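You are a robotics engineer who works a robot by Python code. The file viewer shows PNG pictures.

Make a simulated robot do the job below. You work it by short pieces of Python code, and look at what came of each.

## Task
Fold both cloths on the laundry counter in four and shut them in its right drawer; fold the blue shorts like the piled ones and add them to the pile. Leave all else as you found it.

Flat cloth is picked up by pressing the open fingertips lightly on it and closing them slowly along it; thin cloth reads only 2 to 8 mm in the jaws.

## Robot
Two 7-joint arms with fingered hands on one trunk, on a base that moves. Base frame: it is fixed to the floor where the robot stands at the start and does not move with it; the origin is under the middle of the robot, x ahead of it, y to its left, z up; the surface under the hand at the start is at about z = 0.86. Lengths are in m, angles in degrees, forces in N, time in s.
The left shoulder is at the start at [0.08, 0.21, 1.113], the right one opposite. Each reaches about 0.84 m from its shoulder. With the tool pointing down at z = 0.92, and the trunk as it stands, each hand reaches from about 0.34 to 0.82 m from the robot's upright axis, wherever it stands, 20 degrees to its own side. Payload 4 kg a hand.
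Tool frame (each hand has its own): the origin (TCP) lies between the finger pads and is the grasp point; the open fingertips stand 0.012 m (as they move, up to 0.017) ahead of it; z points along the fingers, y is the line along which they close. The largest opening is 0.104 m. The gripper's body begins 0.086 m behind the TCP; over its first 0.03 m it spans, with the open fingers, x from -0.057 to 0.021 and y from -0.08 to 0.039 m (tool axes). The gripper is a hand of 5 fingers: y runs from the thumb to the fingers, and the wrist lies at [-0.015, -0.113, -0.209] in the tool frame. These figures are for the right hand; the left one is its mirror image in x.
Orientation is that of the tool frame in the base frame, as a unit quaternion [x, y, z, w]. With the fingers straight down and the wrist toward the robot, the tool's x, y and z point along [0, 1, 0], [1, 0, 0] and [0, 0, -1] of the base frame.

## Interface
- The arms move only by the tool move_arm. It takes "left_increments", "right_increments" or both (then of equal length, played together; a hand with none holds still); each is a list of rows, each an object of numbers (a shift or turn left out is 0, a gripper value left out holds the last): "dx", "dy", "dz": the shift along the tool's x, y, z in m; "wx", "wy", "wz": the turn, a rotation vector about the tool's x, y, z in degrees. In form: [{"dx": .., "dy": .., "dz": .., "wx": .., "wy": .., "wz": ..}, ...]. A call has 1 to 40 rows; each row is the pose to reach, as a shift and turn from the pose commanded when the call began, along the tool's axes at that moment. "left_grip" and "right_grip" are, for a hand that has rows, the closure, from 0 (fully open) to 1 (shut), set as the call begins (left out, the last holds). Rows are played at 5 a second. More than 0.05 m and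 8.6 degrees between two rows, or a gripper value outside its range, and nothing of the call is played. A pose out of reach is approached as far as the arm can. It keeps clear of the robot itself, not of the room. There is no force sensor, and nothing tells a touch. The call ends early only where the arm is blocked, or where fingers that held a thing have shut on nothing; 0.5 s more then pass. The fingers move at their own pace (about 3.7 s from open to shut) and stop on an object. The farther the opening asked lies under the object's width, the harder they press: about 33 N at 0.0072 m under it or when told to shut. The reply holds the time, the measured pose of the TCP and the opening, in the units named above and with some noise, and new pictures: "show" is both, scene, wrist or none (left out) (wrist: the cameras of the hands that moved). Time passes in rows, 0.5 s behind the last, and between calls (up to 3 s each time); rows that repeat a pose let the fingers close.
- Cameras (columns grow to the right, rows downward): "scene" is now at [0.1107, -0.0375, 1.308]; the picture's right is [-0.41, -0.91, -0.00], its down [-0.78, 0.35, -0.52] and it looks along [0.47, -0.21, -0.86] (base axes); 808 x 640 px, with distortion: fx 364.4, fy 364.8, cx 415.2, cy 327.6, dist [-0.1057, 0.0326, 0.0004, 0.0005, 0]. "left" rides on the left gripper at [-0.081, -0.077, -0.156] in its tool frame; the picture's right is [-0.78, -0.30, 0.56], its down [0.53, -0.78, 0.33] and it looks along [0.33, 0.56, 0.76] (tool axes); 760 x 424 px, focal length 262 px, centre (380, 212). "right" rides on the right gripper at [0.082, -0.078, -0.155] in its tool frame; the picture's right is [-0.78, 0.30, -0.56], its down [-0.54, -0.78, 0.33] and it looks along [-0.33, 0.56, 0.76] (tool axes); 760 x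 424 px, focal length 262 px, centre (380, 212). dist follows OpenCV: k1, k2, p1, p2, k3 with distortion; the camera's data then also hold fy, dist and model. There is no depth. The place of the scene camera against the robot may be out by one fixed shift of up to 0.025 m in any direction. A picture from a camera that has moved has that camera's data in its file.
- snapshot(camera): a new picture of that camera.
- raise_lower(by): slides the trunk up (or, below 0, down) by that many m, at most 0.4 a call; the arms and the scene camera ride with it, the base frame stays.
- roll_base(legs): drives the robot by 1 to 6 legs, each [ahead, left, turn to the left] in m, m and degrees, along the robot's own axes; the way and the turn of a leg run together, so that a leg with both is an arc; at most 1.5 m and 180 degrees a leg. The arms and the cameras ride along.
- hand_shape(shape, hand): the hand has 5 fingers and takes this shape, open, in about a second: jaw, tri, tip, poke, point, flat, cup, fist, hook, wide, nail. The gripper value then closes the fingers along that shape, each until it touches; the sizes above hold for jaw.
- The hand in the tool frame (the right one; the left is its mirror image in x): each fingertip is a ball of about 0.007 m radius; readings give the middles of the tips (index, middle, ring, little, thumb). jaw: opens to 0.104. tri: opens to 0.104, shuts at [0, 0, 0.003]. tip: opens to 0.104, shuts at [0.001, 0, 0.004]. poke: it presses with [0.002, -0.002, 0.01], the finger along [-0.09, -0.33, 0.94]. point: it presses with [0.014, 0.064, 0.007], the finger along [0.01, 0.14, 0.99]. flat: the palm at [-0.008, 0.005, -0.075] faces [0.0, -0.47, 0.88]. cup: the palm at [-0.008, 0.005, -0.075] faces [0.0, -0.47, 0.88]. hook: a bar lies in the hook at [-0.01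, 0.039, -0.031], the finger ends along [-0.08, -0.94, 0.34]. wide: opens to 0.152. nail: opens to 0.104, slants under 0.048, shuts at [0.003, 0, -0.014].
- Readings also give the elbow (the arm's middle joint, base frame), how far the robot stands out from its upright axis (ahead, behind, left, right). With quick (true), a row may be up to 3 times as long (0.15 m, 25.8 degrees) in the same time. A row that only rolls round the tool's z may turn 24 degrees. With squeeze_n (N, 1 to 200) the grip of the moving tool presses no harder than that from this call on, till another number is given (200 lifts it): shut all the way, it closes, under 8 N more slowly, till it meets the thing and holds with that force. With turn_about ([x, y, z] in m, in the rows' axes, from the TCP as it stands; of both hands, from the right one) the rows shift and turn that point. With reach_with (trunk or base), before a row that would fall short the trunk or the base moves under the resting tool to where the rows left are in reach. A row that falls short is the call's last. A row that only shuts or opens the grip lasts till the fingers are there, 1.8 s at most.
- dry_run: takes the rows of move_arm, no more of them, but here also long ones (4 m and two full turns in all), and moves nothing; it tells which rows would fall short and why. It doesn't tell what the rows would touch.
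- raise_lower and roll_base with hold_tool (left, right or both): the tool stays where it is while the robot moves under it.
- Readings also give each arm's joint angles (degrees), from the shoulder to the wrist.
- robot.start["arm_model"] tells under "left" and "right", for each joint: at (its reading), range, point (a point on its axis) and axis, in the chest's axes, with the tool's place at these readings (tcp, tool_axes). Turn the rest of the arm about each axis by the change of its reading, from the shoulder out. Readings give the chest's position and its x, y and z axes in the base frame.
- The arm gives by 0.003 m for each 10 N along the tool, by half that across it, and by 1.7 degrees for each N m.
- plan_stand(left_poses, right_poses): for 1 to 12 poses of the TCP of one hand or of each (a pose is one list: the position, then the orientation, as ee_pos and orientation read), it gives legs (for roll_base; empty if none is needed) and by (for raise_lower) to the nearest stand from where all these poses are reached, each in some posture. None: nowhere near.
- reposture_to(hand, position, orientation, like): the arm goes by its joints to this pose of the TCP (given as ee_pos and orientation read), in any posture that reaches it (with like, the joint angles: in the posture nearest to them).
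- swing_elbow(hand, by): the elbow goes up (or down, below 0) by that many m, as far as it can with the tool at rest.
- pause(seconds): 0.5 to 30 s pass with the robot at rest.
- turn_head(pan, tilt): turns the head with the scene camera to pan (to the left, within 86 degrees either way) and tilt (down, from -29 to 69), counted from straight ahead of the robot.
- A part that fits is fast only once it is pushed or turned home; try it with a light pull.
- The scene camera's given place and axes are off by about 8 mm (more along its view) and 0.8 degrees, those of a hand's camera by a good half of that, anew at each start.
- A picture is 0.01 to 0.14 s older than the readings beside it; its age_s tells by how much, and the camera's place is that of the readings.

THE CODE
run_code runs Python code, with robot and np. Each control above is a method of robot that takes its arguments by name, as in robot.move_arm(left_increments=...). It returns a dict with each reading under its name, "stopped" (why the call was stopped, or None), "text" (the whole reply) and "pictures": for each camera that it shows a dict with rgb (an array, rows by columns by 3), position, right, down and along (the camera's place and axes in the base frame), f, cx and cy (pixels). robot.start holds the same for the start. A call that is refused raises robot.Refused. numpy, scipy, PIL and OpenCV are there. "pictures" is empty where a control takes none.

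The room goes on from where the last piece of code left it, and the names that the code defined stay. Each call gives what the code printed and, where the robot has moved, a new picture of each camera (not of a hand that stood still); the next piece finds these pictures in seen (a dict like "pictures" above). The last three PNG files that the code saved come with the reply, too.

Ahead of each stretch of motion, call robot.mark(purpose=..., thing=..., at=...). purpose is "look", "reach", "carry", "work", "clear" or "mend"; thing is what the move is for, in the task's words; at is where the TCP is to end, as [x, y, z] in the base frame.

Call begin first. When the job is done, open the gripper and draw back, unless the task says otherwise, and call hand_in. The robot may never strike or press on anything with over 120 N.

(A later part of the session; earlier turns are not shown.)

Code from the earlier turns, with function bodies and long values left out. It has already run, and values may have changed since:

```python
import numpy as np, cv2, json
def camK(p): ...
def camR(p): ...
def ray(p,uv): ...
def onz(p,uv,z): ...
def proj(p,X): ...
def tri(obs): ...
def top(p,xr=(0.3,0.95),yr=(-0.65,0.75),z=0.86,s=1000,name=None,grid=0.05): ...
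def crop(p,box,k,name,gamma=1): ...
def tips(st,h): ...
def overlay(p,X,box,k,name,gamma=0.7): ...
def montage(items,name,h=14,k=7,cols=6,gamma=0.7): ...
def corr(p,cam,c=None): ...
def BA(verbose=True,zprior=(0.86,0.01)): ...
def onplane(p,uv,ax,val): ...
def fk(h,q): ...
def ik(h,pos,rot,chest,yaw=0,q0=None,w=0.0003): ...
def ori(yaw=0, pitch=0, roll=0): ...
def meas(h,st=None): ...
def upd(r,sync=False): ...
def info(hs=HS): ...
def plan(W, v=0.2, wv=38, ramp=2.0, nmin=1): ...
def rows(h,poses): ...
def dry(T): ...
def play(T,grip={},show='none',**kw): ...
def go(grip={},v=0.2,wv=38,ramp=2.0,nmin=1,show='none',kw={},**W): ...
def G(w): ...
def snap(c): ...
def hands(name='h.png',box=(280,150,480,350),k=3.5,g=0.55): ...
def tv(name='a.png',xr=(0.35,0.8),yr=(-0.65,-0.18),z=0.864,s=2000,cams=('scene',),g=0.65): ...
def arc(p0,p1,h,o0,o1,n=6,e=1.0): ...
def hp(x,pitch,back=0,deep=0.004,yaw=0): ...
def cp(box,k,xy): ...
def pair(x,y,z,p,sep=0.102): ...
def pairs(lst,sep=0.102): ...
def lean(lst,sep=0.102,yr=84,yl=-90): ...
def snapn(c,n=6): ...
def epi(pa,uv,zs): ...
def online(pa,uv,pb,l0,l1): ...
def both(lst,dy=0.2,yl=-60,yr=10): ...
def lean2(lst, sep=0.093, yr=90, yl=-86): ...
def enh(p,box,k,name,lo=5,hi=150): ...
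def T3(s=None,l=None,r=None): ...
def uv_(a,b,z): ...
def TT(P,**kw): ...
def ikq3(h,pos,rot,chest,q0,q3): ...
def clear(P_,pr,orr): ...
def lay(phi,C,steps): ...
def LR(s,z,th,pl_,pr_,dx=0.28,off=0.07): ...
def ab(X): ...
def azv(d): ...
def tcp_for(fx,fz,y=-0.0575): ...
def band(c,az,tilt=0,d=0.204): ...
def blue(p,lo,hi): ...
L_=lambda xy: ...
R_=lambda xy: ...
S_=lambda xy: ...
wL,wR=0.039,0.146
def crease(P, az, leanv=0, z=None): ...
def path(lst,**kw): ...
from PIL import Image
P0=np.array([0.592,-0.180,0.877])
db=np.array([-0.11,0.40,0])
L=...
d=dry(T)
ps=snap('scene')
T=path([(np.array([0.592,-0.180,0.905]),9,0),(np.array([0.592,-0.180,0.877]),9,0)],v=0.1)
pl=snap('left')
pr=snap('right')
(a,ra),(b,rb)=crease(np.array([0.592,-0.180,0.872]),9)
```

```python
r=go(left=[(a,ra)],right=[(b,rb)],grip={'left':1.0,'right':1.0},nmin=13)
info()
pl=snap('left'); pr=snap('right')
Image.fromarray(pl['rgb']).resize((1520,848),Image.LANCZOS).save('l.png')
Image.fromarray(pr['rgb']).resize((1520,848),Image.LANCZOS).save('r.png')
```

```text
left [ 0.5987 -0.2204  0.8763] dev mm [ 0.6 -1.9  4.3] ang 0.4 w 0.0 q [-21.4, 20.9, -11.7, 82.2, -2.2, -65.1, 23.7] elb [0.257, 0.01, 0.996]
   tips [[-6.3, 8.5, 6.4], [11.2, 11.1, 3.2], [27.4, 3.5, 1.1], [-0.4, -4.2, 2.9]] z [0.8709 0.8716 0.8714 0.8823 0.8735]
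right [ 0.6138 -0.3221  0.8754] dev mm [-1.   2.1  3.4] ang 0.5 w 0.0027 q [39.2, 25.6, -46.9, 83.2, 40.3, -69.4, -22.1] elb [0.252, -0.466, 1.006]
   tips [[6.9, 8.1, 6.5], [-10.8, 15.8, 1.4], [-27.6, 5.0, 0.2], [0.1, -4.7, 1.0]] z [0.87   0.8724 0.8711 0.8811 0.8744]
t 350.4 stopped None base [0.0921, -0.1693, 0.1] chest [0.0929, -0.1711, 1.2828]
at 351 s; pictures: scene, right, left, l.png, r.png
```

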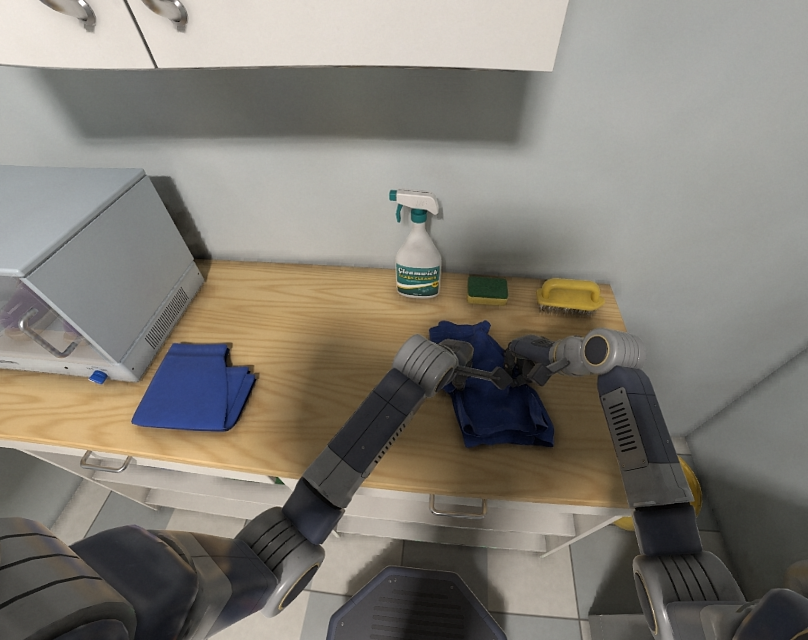

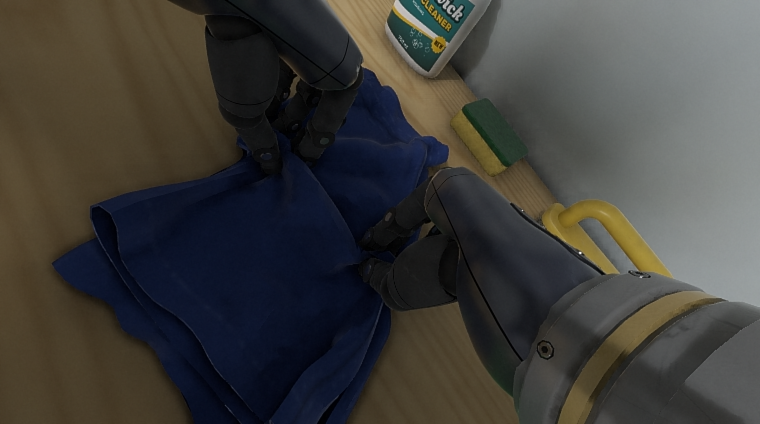

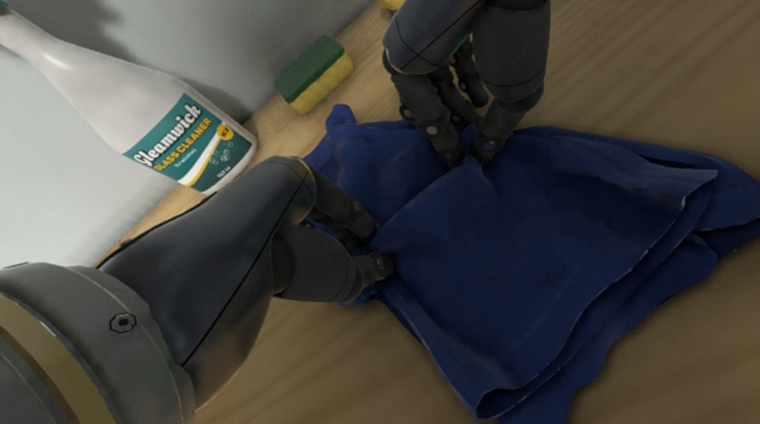

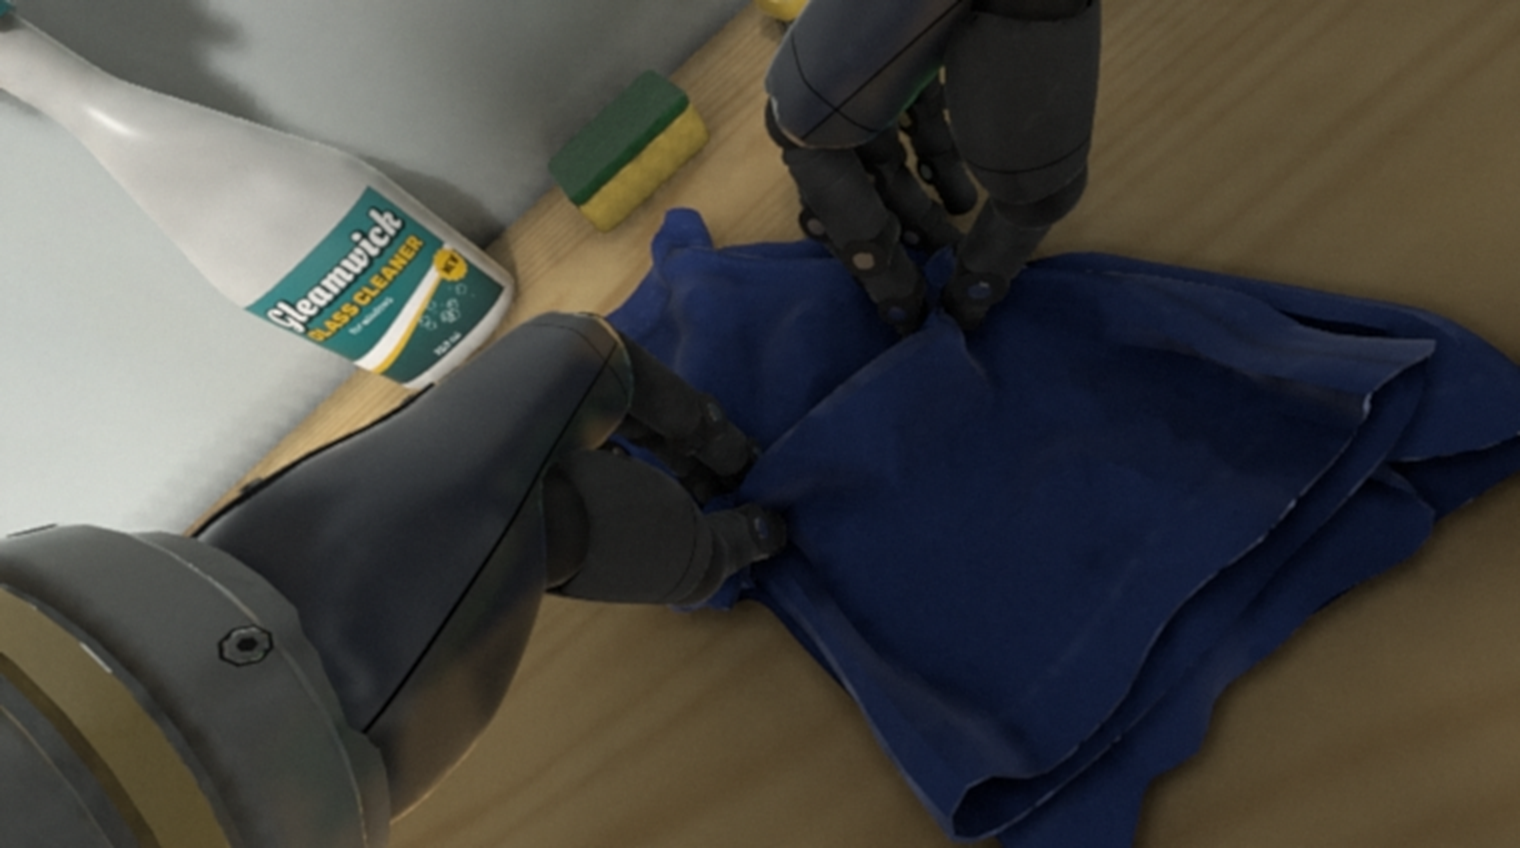

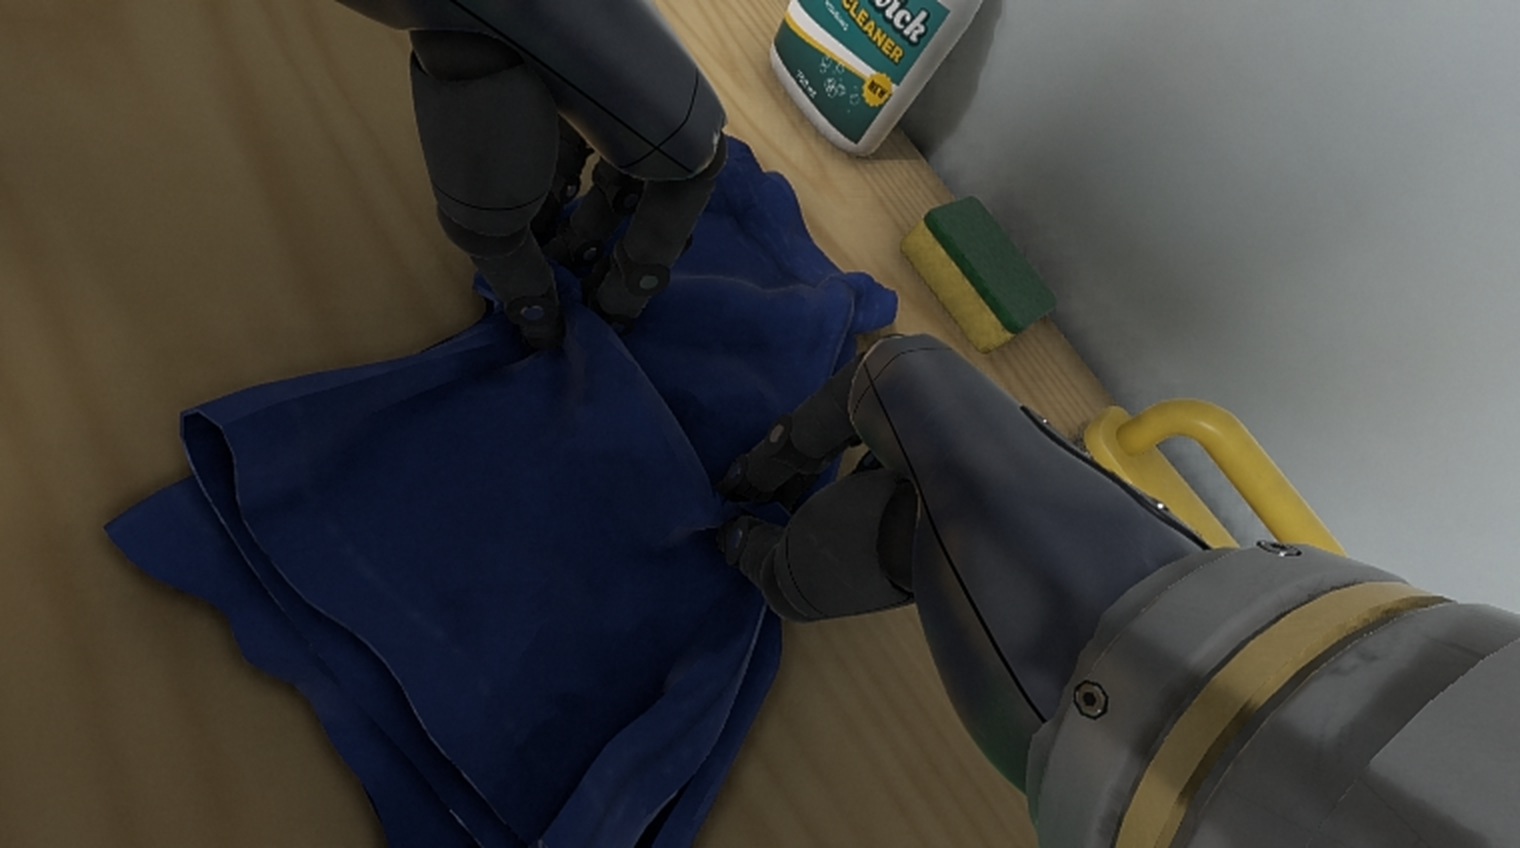

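```python
(a,ra),(b,rb)=crease(np.array([0.592,-0.180,0.925]),9)
robot.mark(purpose='work',thing='blue shorts',at=[float(v) for v in a])
r=go(left=[(a,ra)],right=[(b,rb)],v=0.06)
info()
pl=snap('left'); pr=snap('right')
def gam(p,g=0.65): return (255*(p['rgb']/255.)**g).astype(np.uint8)
Image.fromarray(gam(pl)).resize((1520,848),Image.LANCZOS).save('l.png')
Image.fromarray(gam(pr)).resize((1520,848),Image.LANCZOS).save('r.png')
ps=snap('scene')
crop(ps,(400,290,600,470),5,'c.png',0.6)
```

```text
left [ 0.5983 -0.2187  0.9249] dev mm [ 0.2 -0.2 -0.1] ang 0.3 w 0.0 q [-21.5, 24.3, -11.4, 88.1, -1.5, -74.6, 23.3] elb [0.272, 0.004, 1.001]
   tips [[-6.8, 10.2, 5.8], [10.7, 9.5, 2.9], [28.2, 3.2, 0.6], [-1.3, -4.8, 2.5]] z [0.9201 0.9205 0.9203 0.9308 0.9226]
right [ 0.6145 -0.323   0.9256] dev mm [-0.3  1.2  0.6] ang 0.6 w 0.0025 q [38.3, 29.5, -45.2, 89.1, 41.0, -76.9, -16.7] elb [0.268, -0.476, 1.015]
   tips [[6.9, 8.1, 6.5], [-10.8, 15.8, 1.4], [-27.6, 5.0, 0.2], [0.1, -4.7, 1.0]] z [0.9201 0.9225 0.9213 0.9313 0.9247]
t 352.2 stopped None base [0.0921, -0.1693, 0.1] chest [0.0948, -0.1711, 1.2827]
at 352 s; pictures: scene, right, left, l.png, r.png, c.png
```

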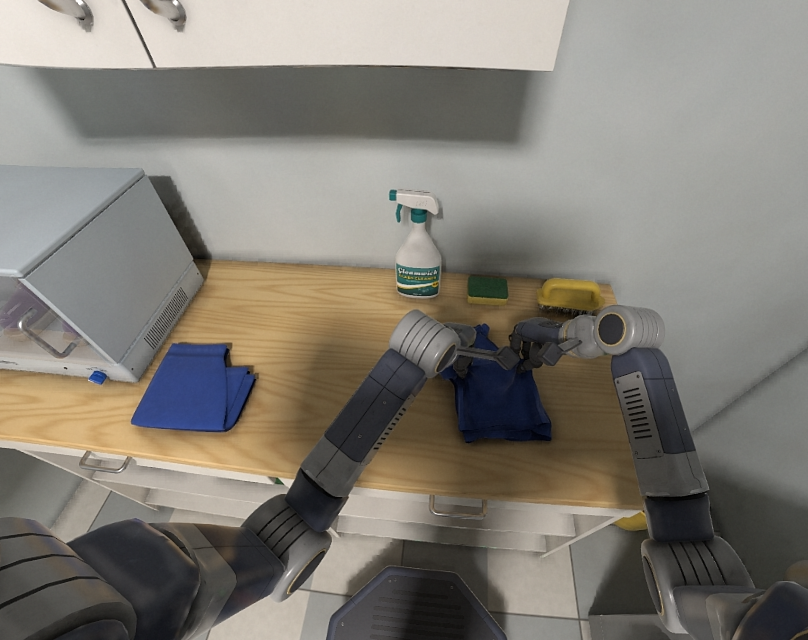

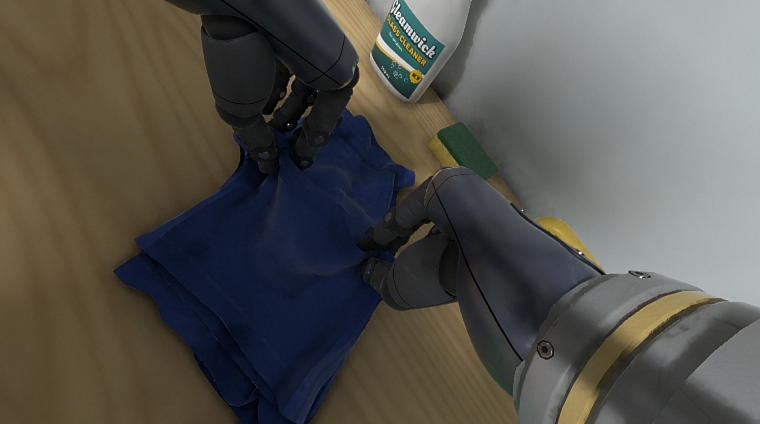

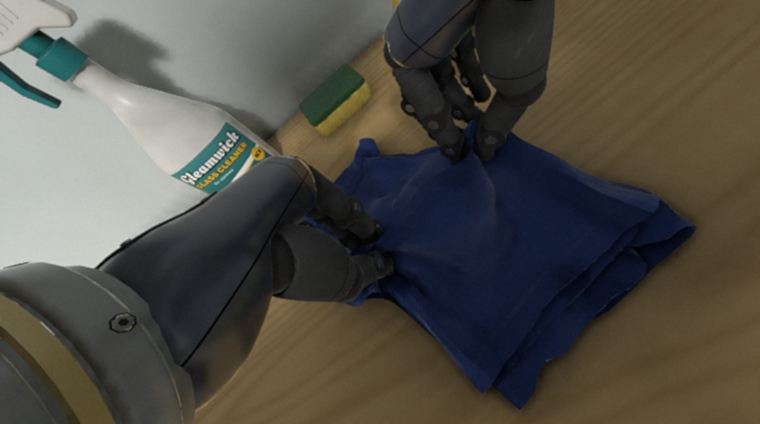

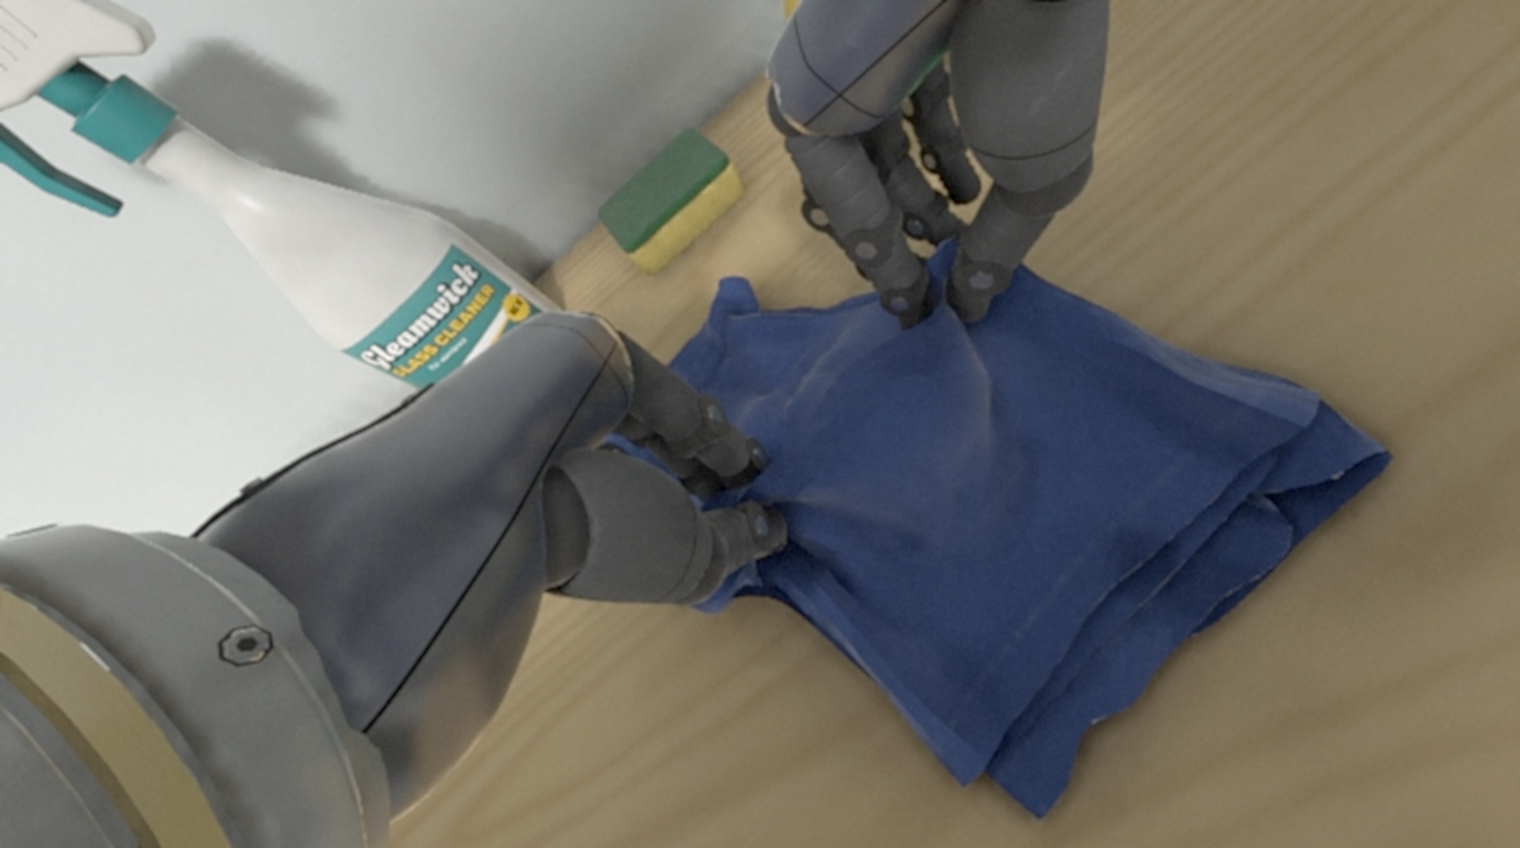

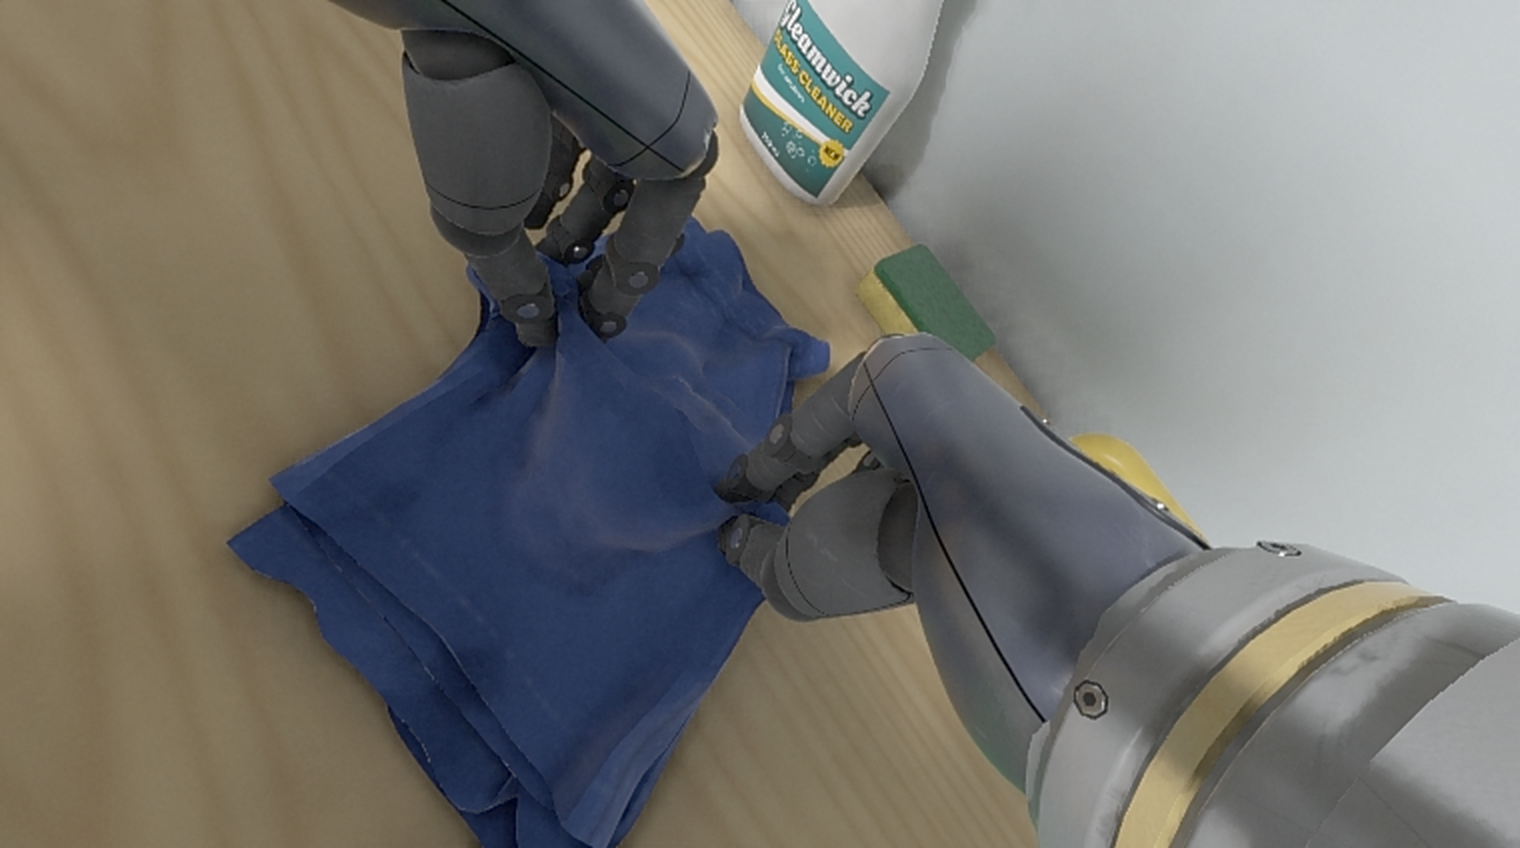

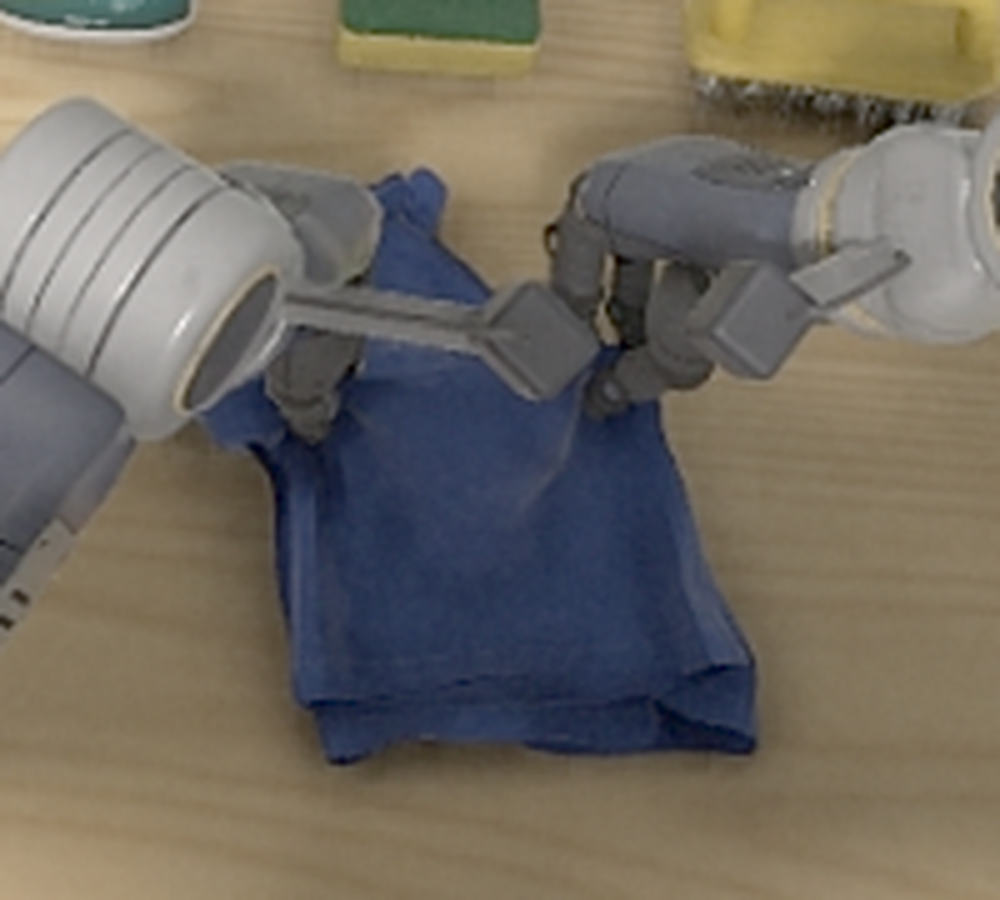

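```python
Pl=np.array([0.592,-0.180,1.0])
(a,ra),(b,rb)=crease(Pl,8)
robot.mark(purpose='work',thing='blue shorts',at=[float(v) for v in a])
r=go(left=[(a,ra)],right=[(b,rb)],v=0.08)
info()
pl=snap('left'); pr=snap('right')
Image.fromarray(gam(pl)).resize((1520,848),Image.LANCZOS).save('l.png')
Image.fromarray(gam(pr)).resize((1520,848),Image.LANCZOS).save('r.png')
ps=snap('scene')
crop(ps,(400,270,600,450),5,'c.png',0.6)
```

```text
left [ 0.5979 -0.2193  0.9993] dev mm [ 0.5 -0.7 -0.7] ang 0.4 w 0.0 q [-21.8, 32.0, -10.8, 93.5, 0.7, -87.7, 22.0] elb [0.306, -0.01, 1.018]
   tips [[-6.8, 10.2, 5.8], [10.7, 9.5, 2.9], [28.2, 3.2, 0.6], [-1.3, -4.8, 2.5]] z [0.9945 0.9949 0.9947 1.0052 0.997 ]
right [ 0.6131 -0.3237  1.0009] dev mm [0.8 0.9 0.9] ang 0.4 w 0.0025 q [37.0, 37.4, -43.2, 95.7, 44.3, -86.2, -7.7] elb [0.298, -0.495, 1.036]
   tips [[6.9, 8.1, 6.5], [-10.8, 15.8, 1.4], [-27.6, 5.0, 0.2], [0.1, -4.7, 1.0]] z [0.9955 0.998  0.9967 1.0068 0.9999]
t 354.2 stopped None base [0.0921, -0.1693, 0.2] chest [0.095, -0.1713, 1.2828]
at 354 s; pictures: scene, right, left, l.png, r.png, c.png
```

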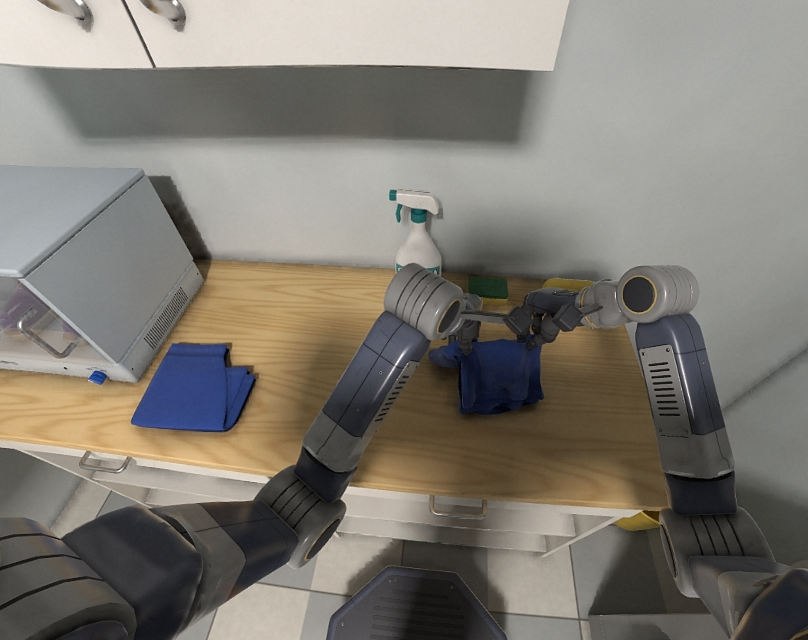

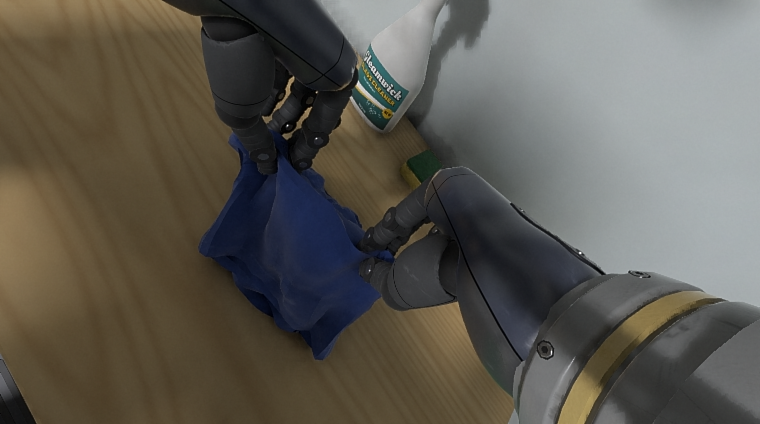

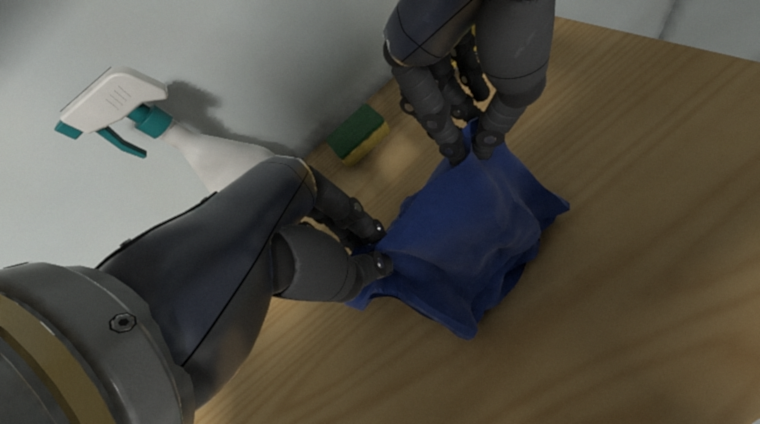

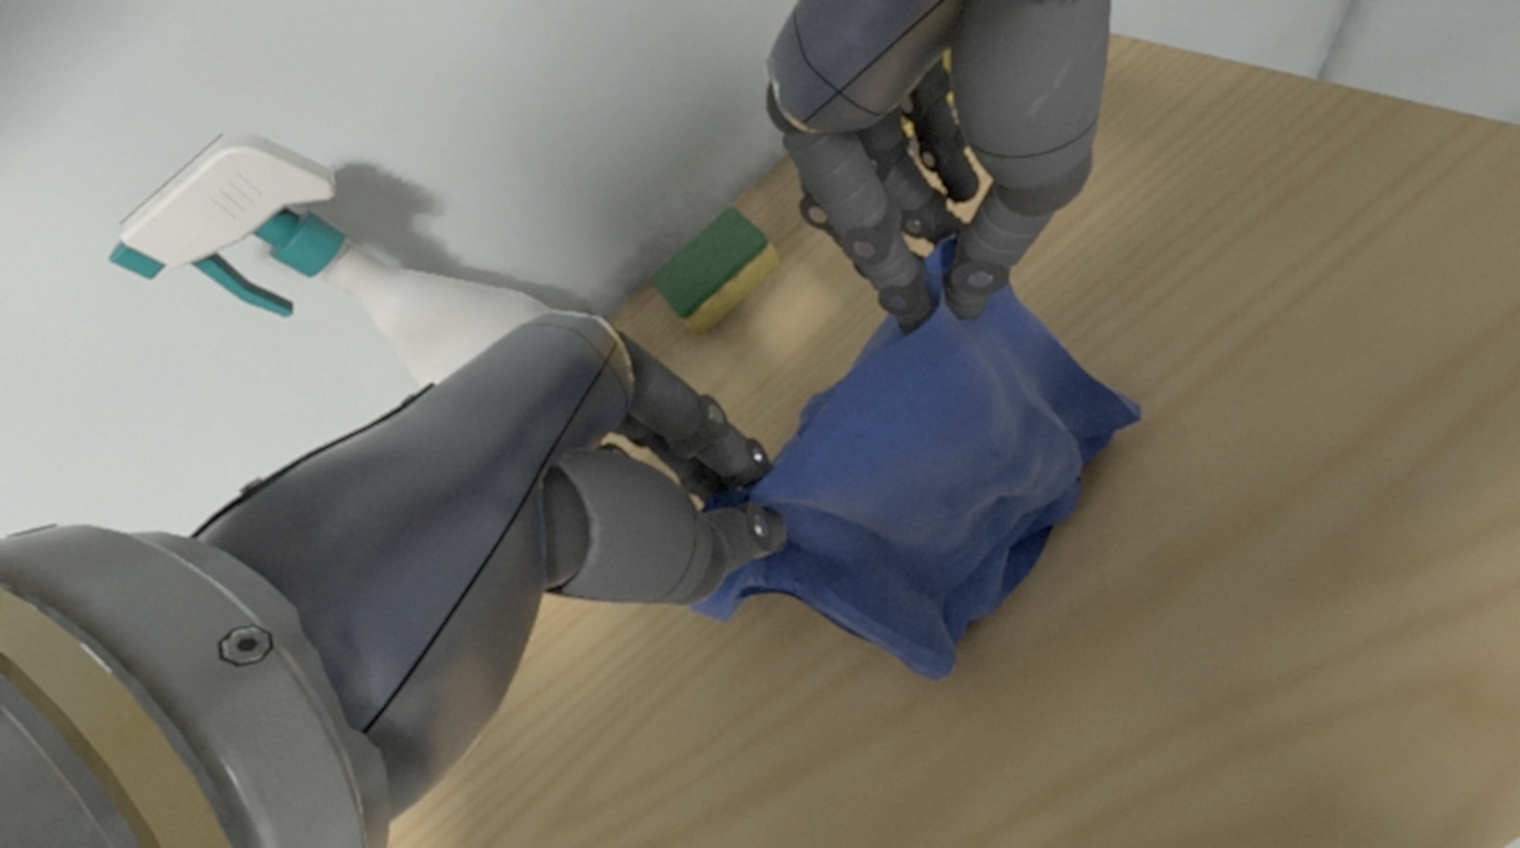

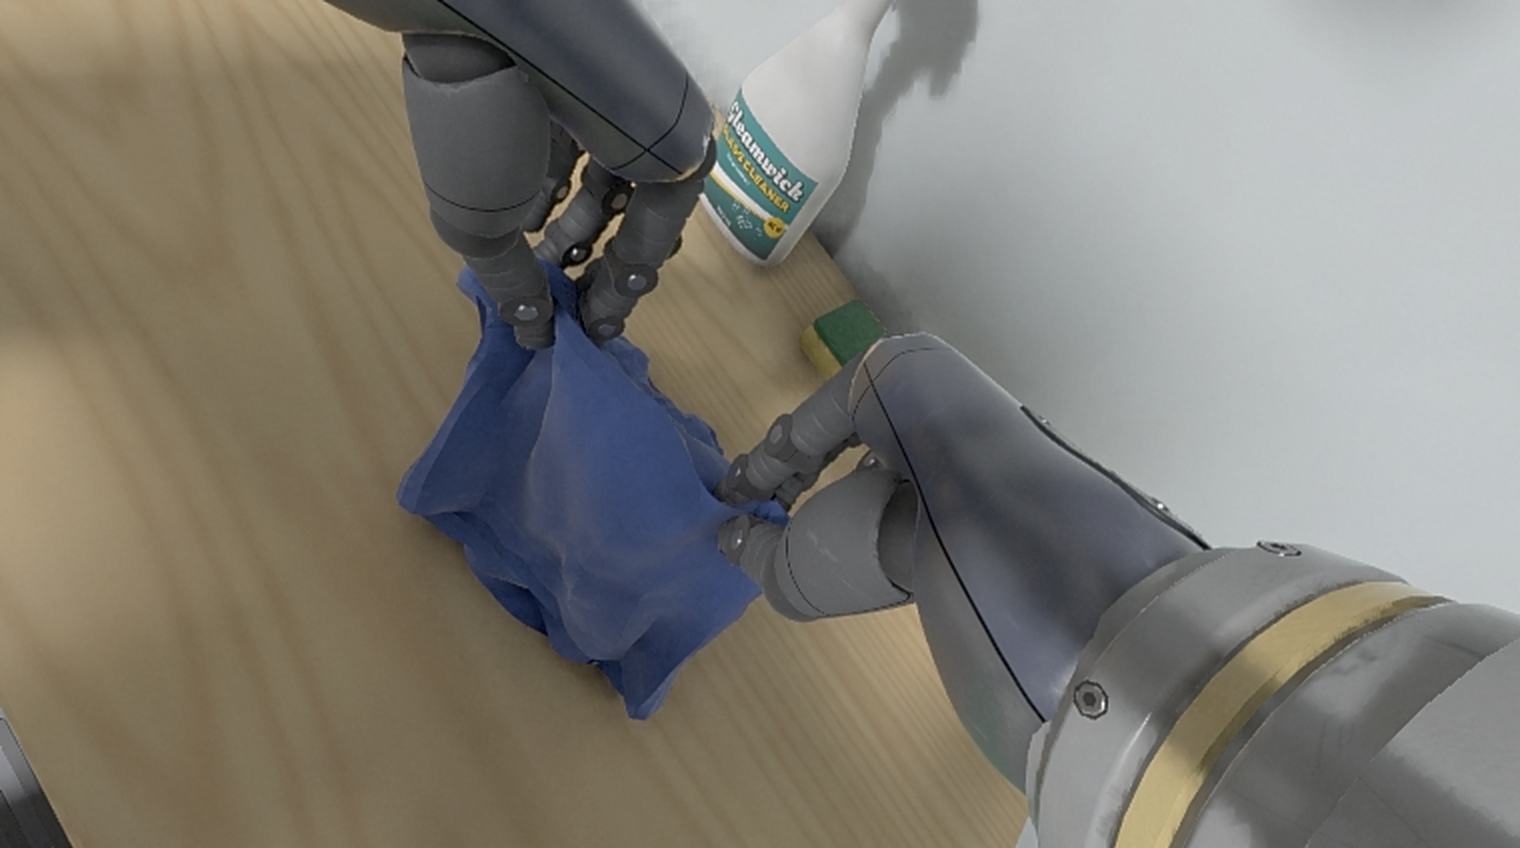

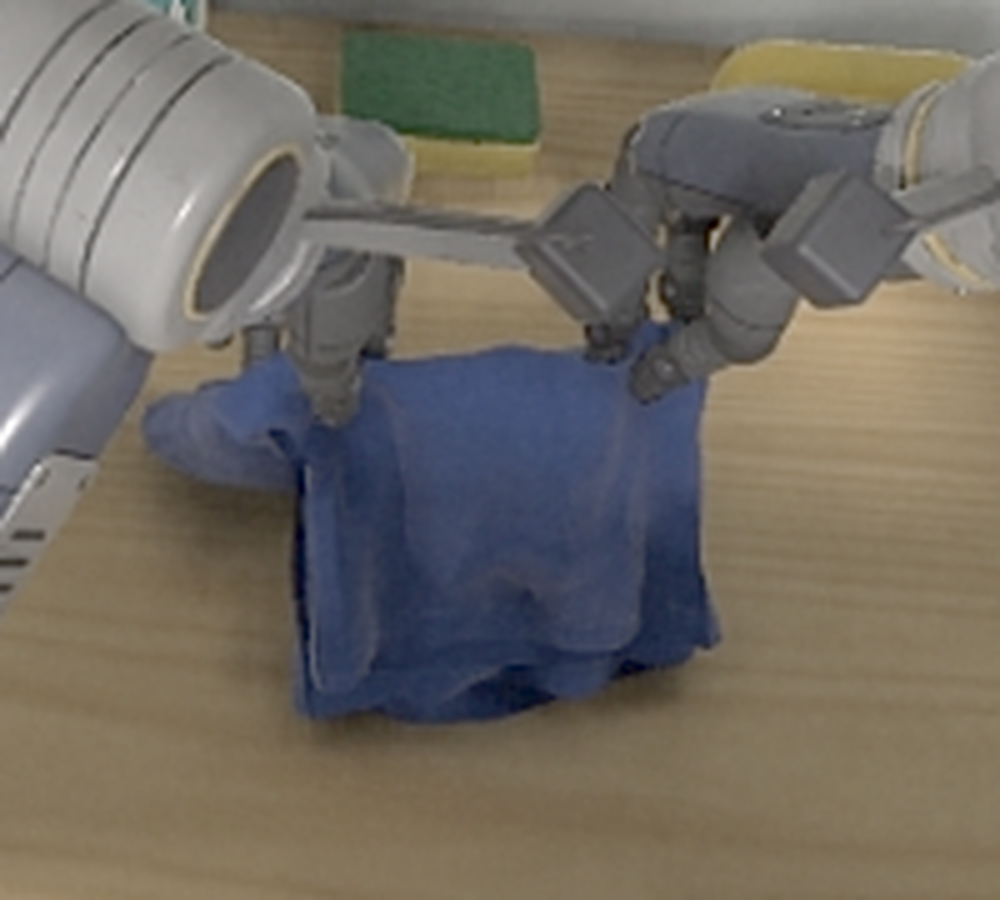

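```python
T=path([(np.array([0.600,-0.178,1.05]),7,6),(np.array([0.64,-0.15,1.105]),4,11)],v=0.1)
d=dry(T); print(d['text'][:50])
assert 'every row is in reach' in d['text']
(a,ra),_=crease(np.array([0.64,-0.15,1.105]),4,11)
robot.mark(purpose='carry',thing='blue shorts',at=[float(v) for v in a])
r=play(T)
info()
pl=snap('left'); pr=snap('right')
Image.fromarray(gam(pl)).resize((1520,848),Image.LANCZOS).save('l.png')
Image.fromarray(gam(pr)).resize((1520,848),Image.LANCZOS).save('r.png')
ps=snap('scene'); psA=ps
crop(ps,(380,220,580,400),5,'c.png',0.6)
```

```text
9 rows; dry: every row is in reach
left fingertips at the last pose, as now bent (base frame): [[0.652, -0.199, 1.101], [0.657, -0.182, 1.102], [0.656, -0.163, 1.102], [0.66, -0.148, 1.114], [0.639, -0.189, 1.101]]
right fingertips at the last pose, as now bent (base frame): [[0.655, -0.285, 1.101], [0.669, -0.299, 1.105], [0.668, -0.318, 1.104], [0.675, -0.332, 1.115], [0.647, -0.298, 1.103]]
every row is in reach
left fingertips at the last 
left [ 0.6439 -0.1888  1.1045] dev mm [ 1.2  0.1 -0.5] ang 0.4 w 0.0 q [-15.8, 43.7, -11.3, 96.3, 4.0, -92.2, 12.3] elb [0.359, -0.01, 1.052]
   tips [[-6.8, 10.2, 5.8], [10.7, 9.5, 2.9], [28.2, 3.2, 0.6], [-1.4, -3.4, 3.1]] z [1.101  1.1026 1.1026 1.1143 1.101 ]
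right [ 0.6514 -0.2947  1.1059] dev mm [1.2 0.9 0.9] ang 0.4 w 0.0025 q [29.0, 49.0, -38.4, 99.4, 41.9, -86.3, 3.9] elb [0.353, -0.497, 1.074]
   tips [[6.9, 8.1, 6.5], [-11.0, 15.2, 3.6], [-28.2, 3.8, 1.4], [0.8, -3.6, 1.5]] z [1.1014 1.1042 1.1032 1.1159 1.1039]
t 356.7 stopped None base [0.0921, -0.1693, 0.1] chest [0.0955, -0.1711, 1.2829]
at 358 s; pictures: scene, right, left, l.png, r.png, c.png
```

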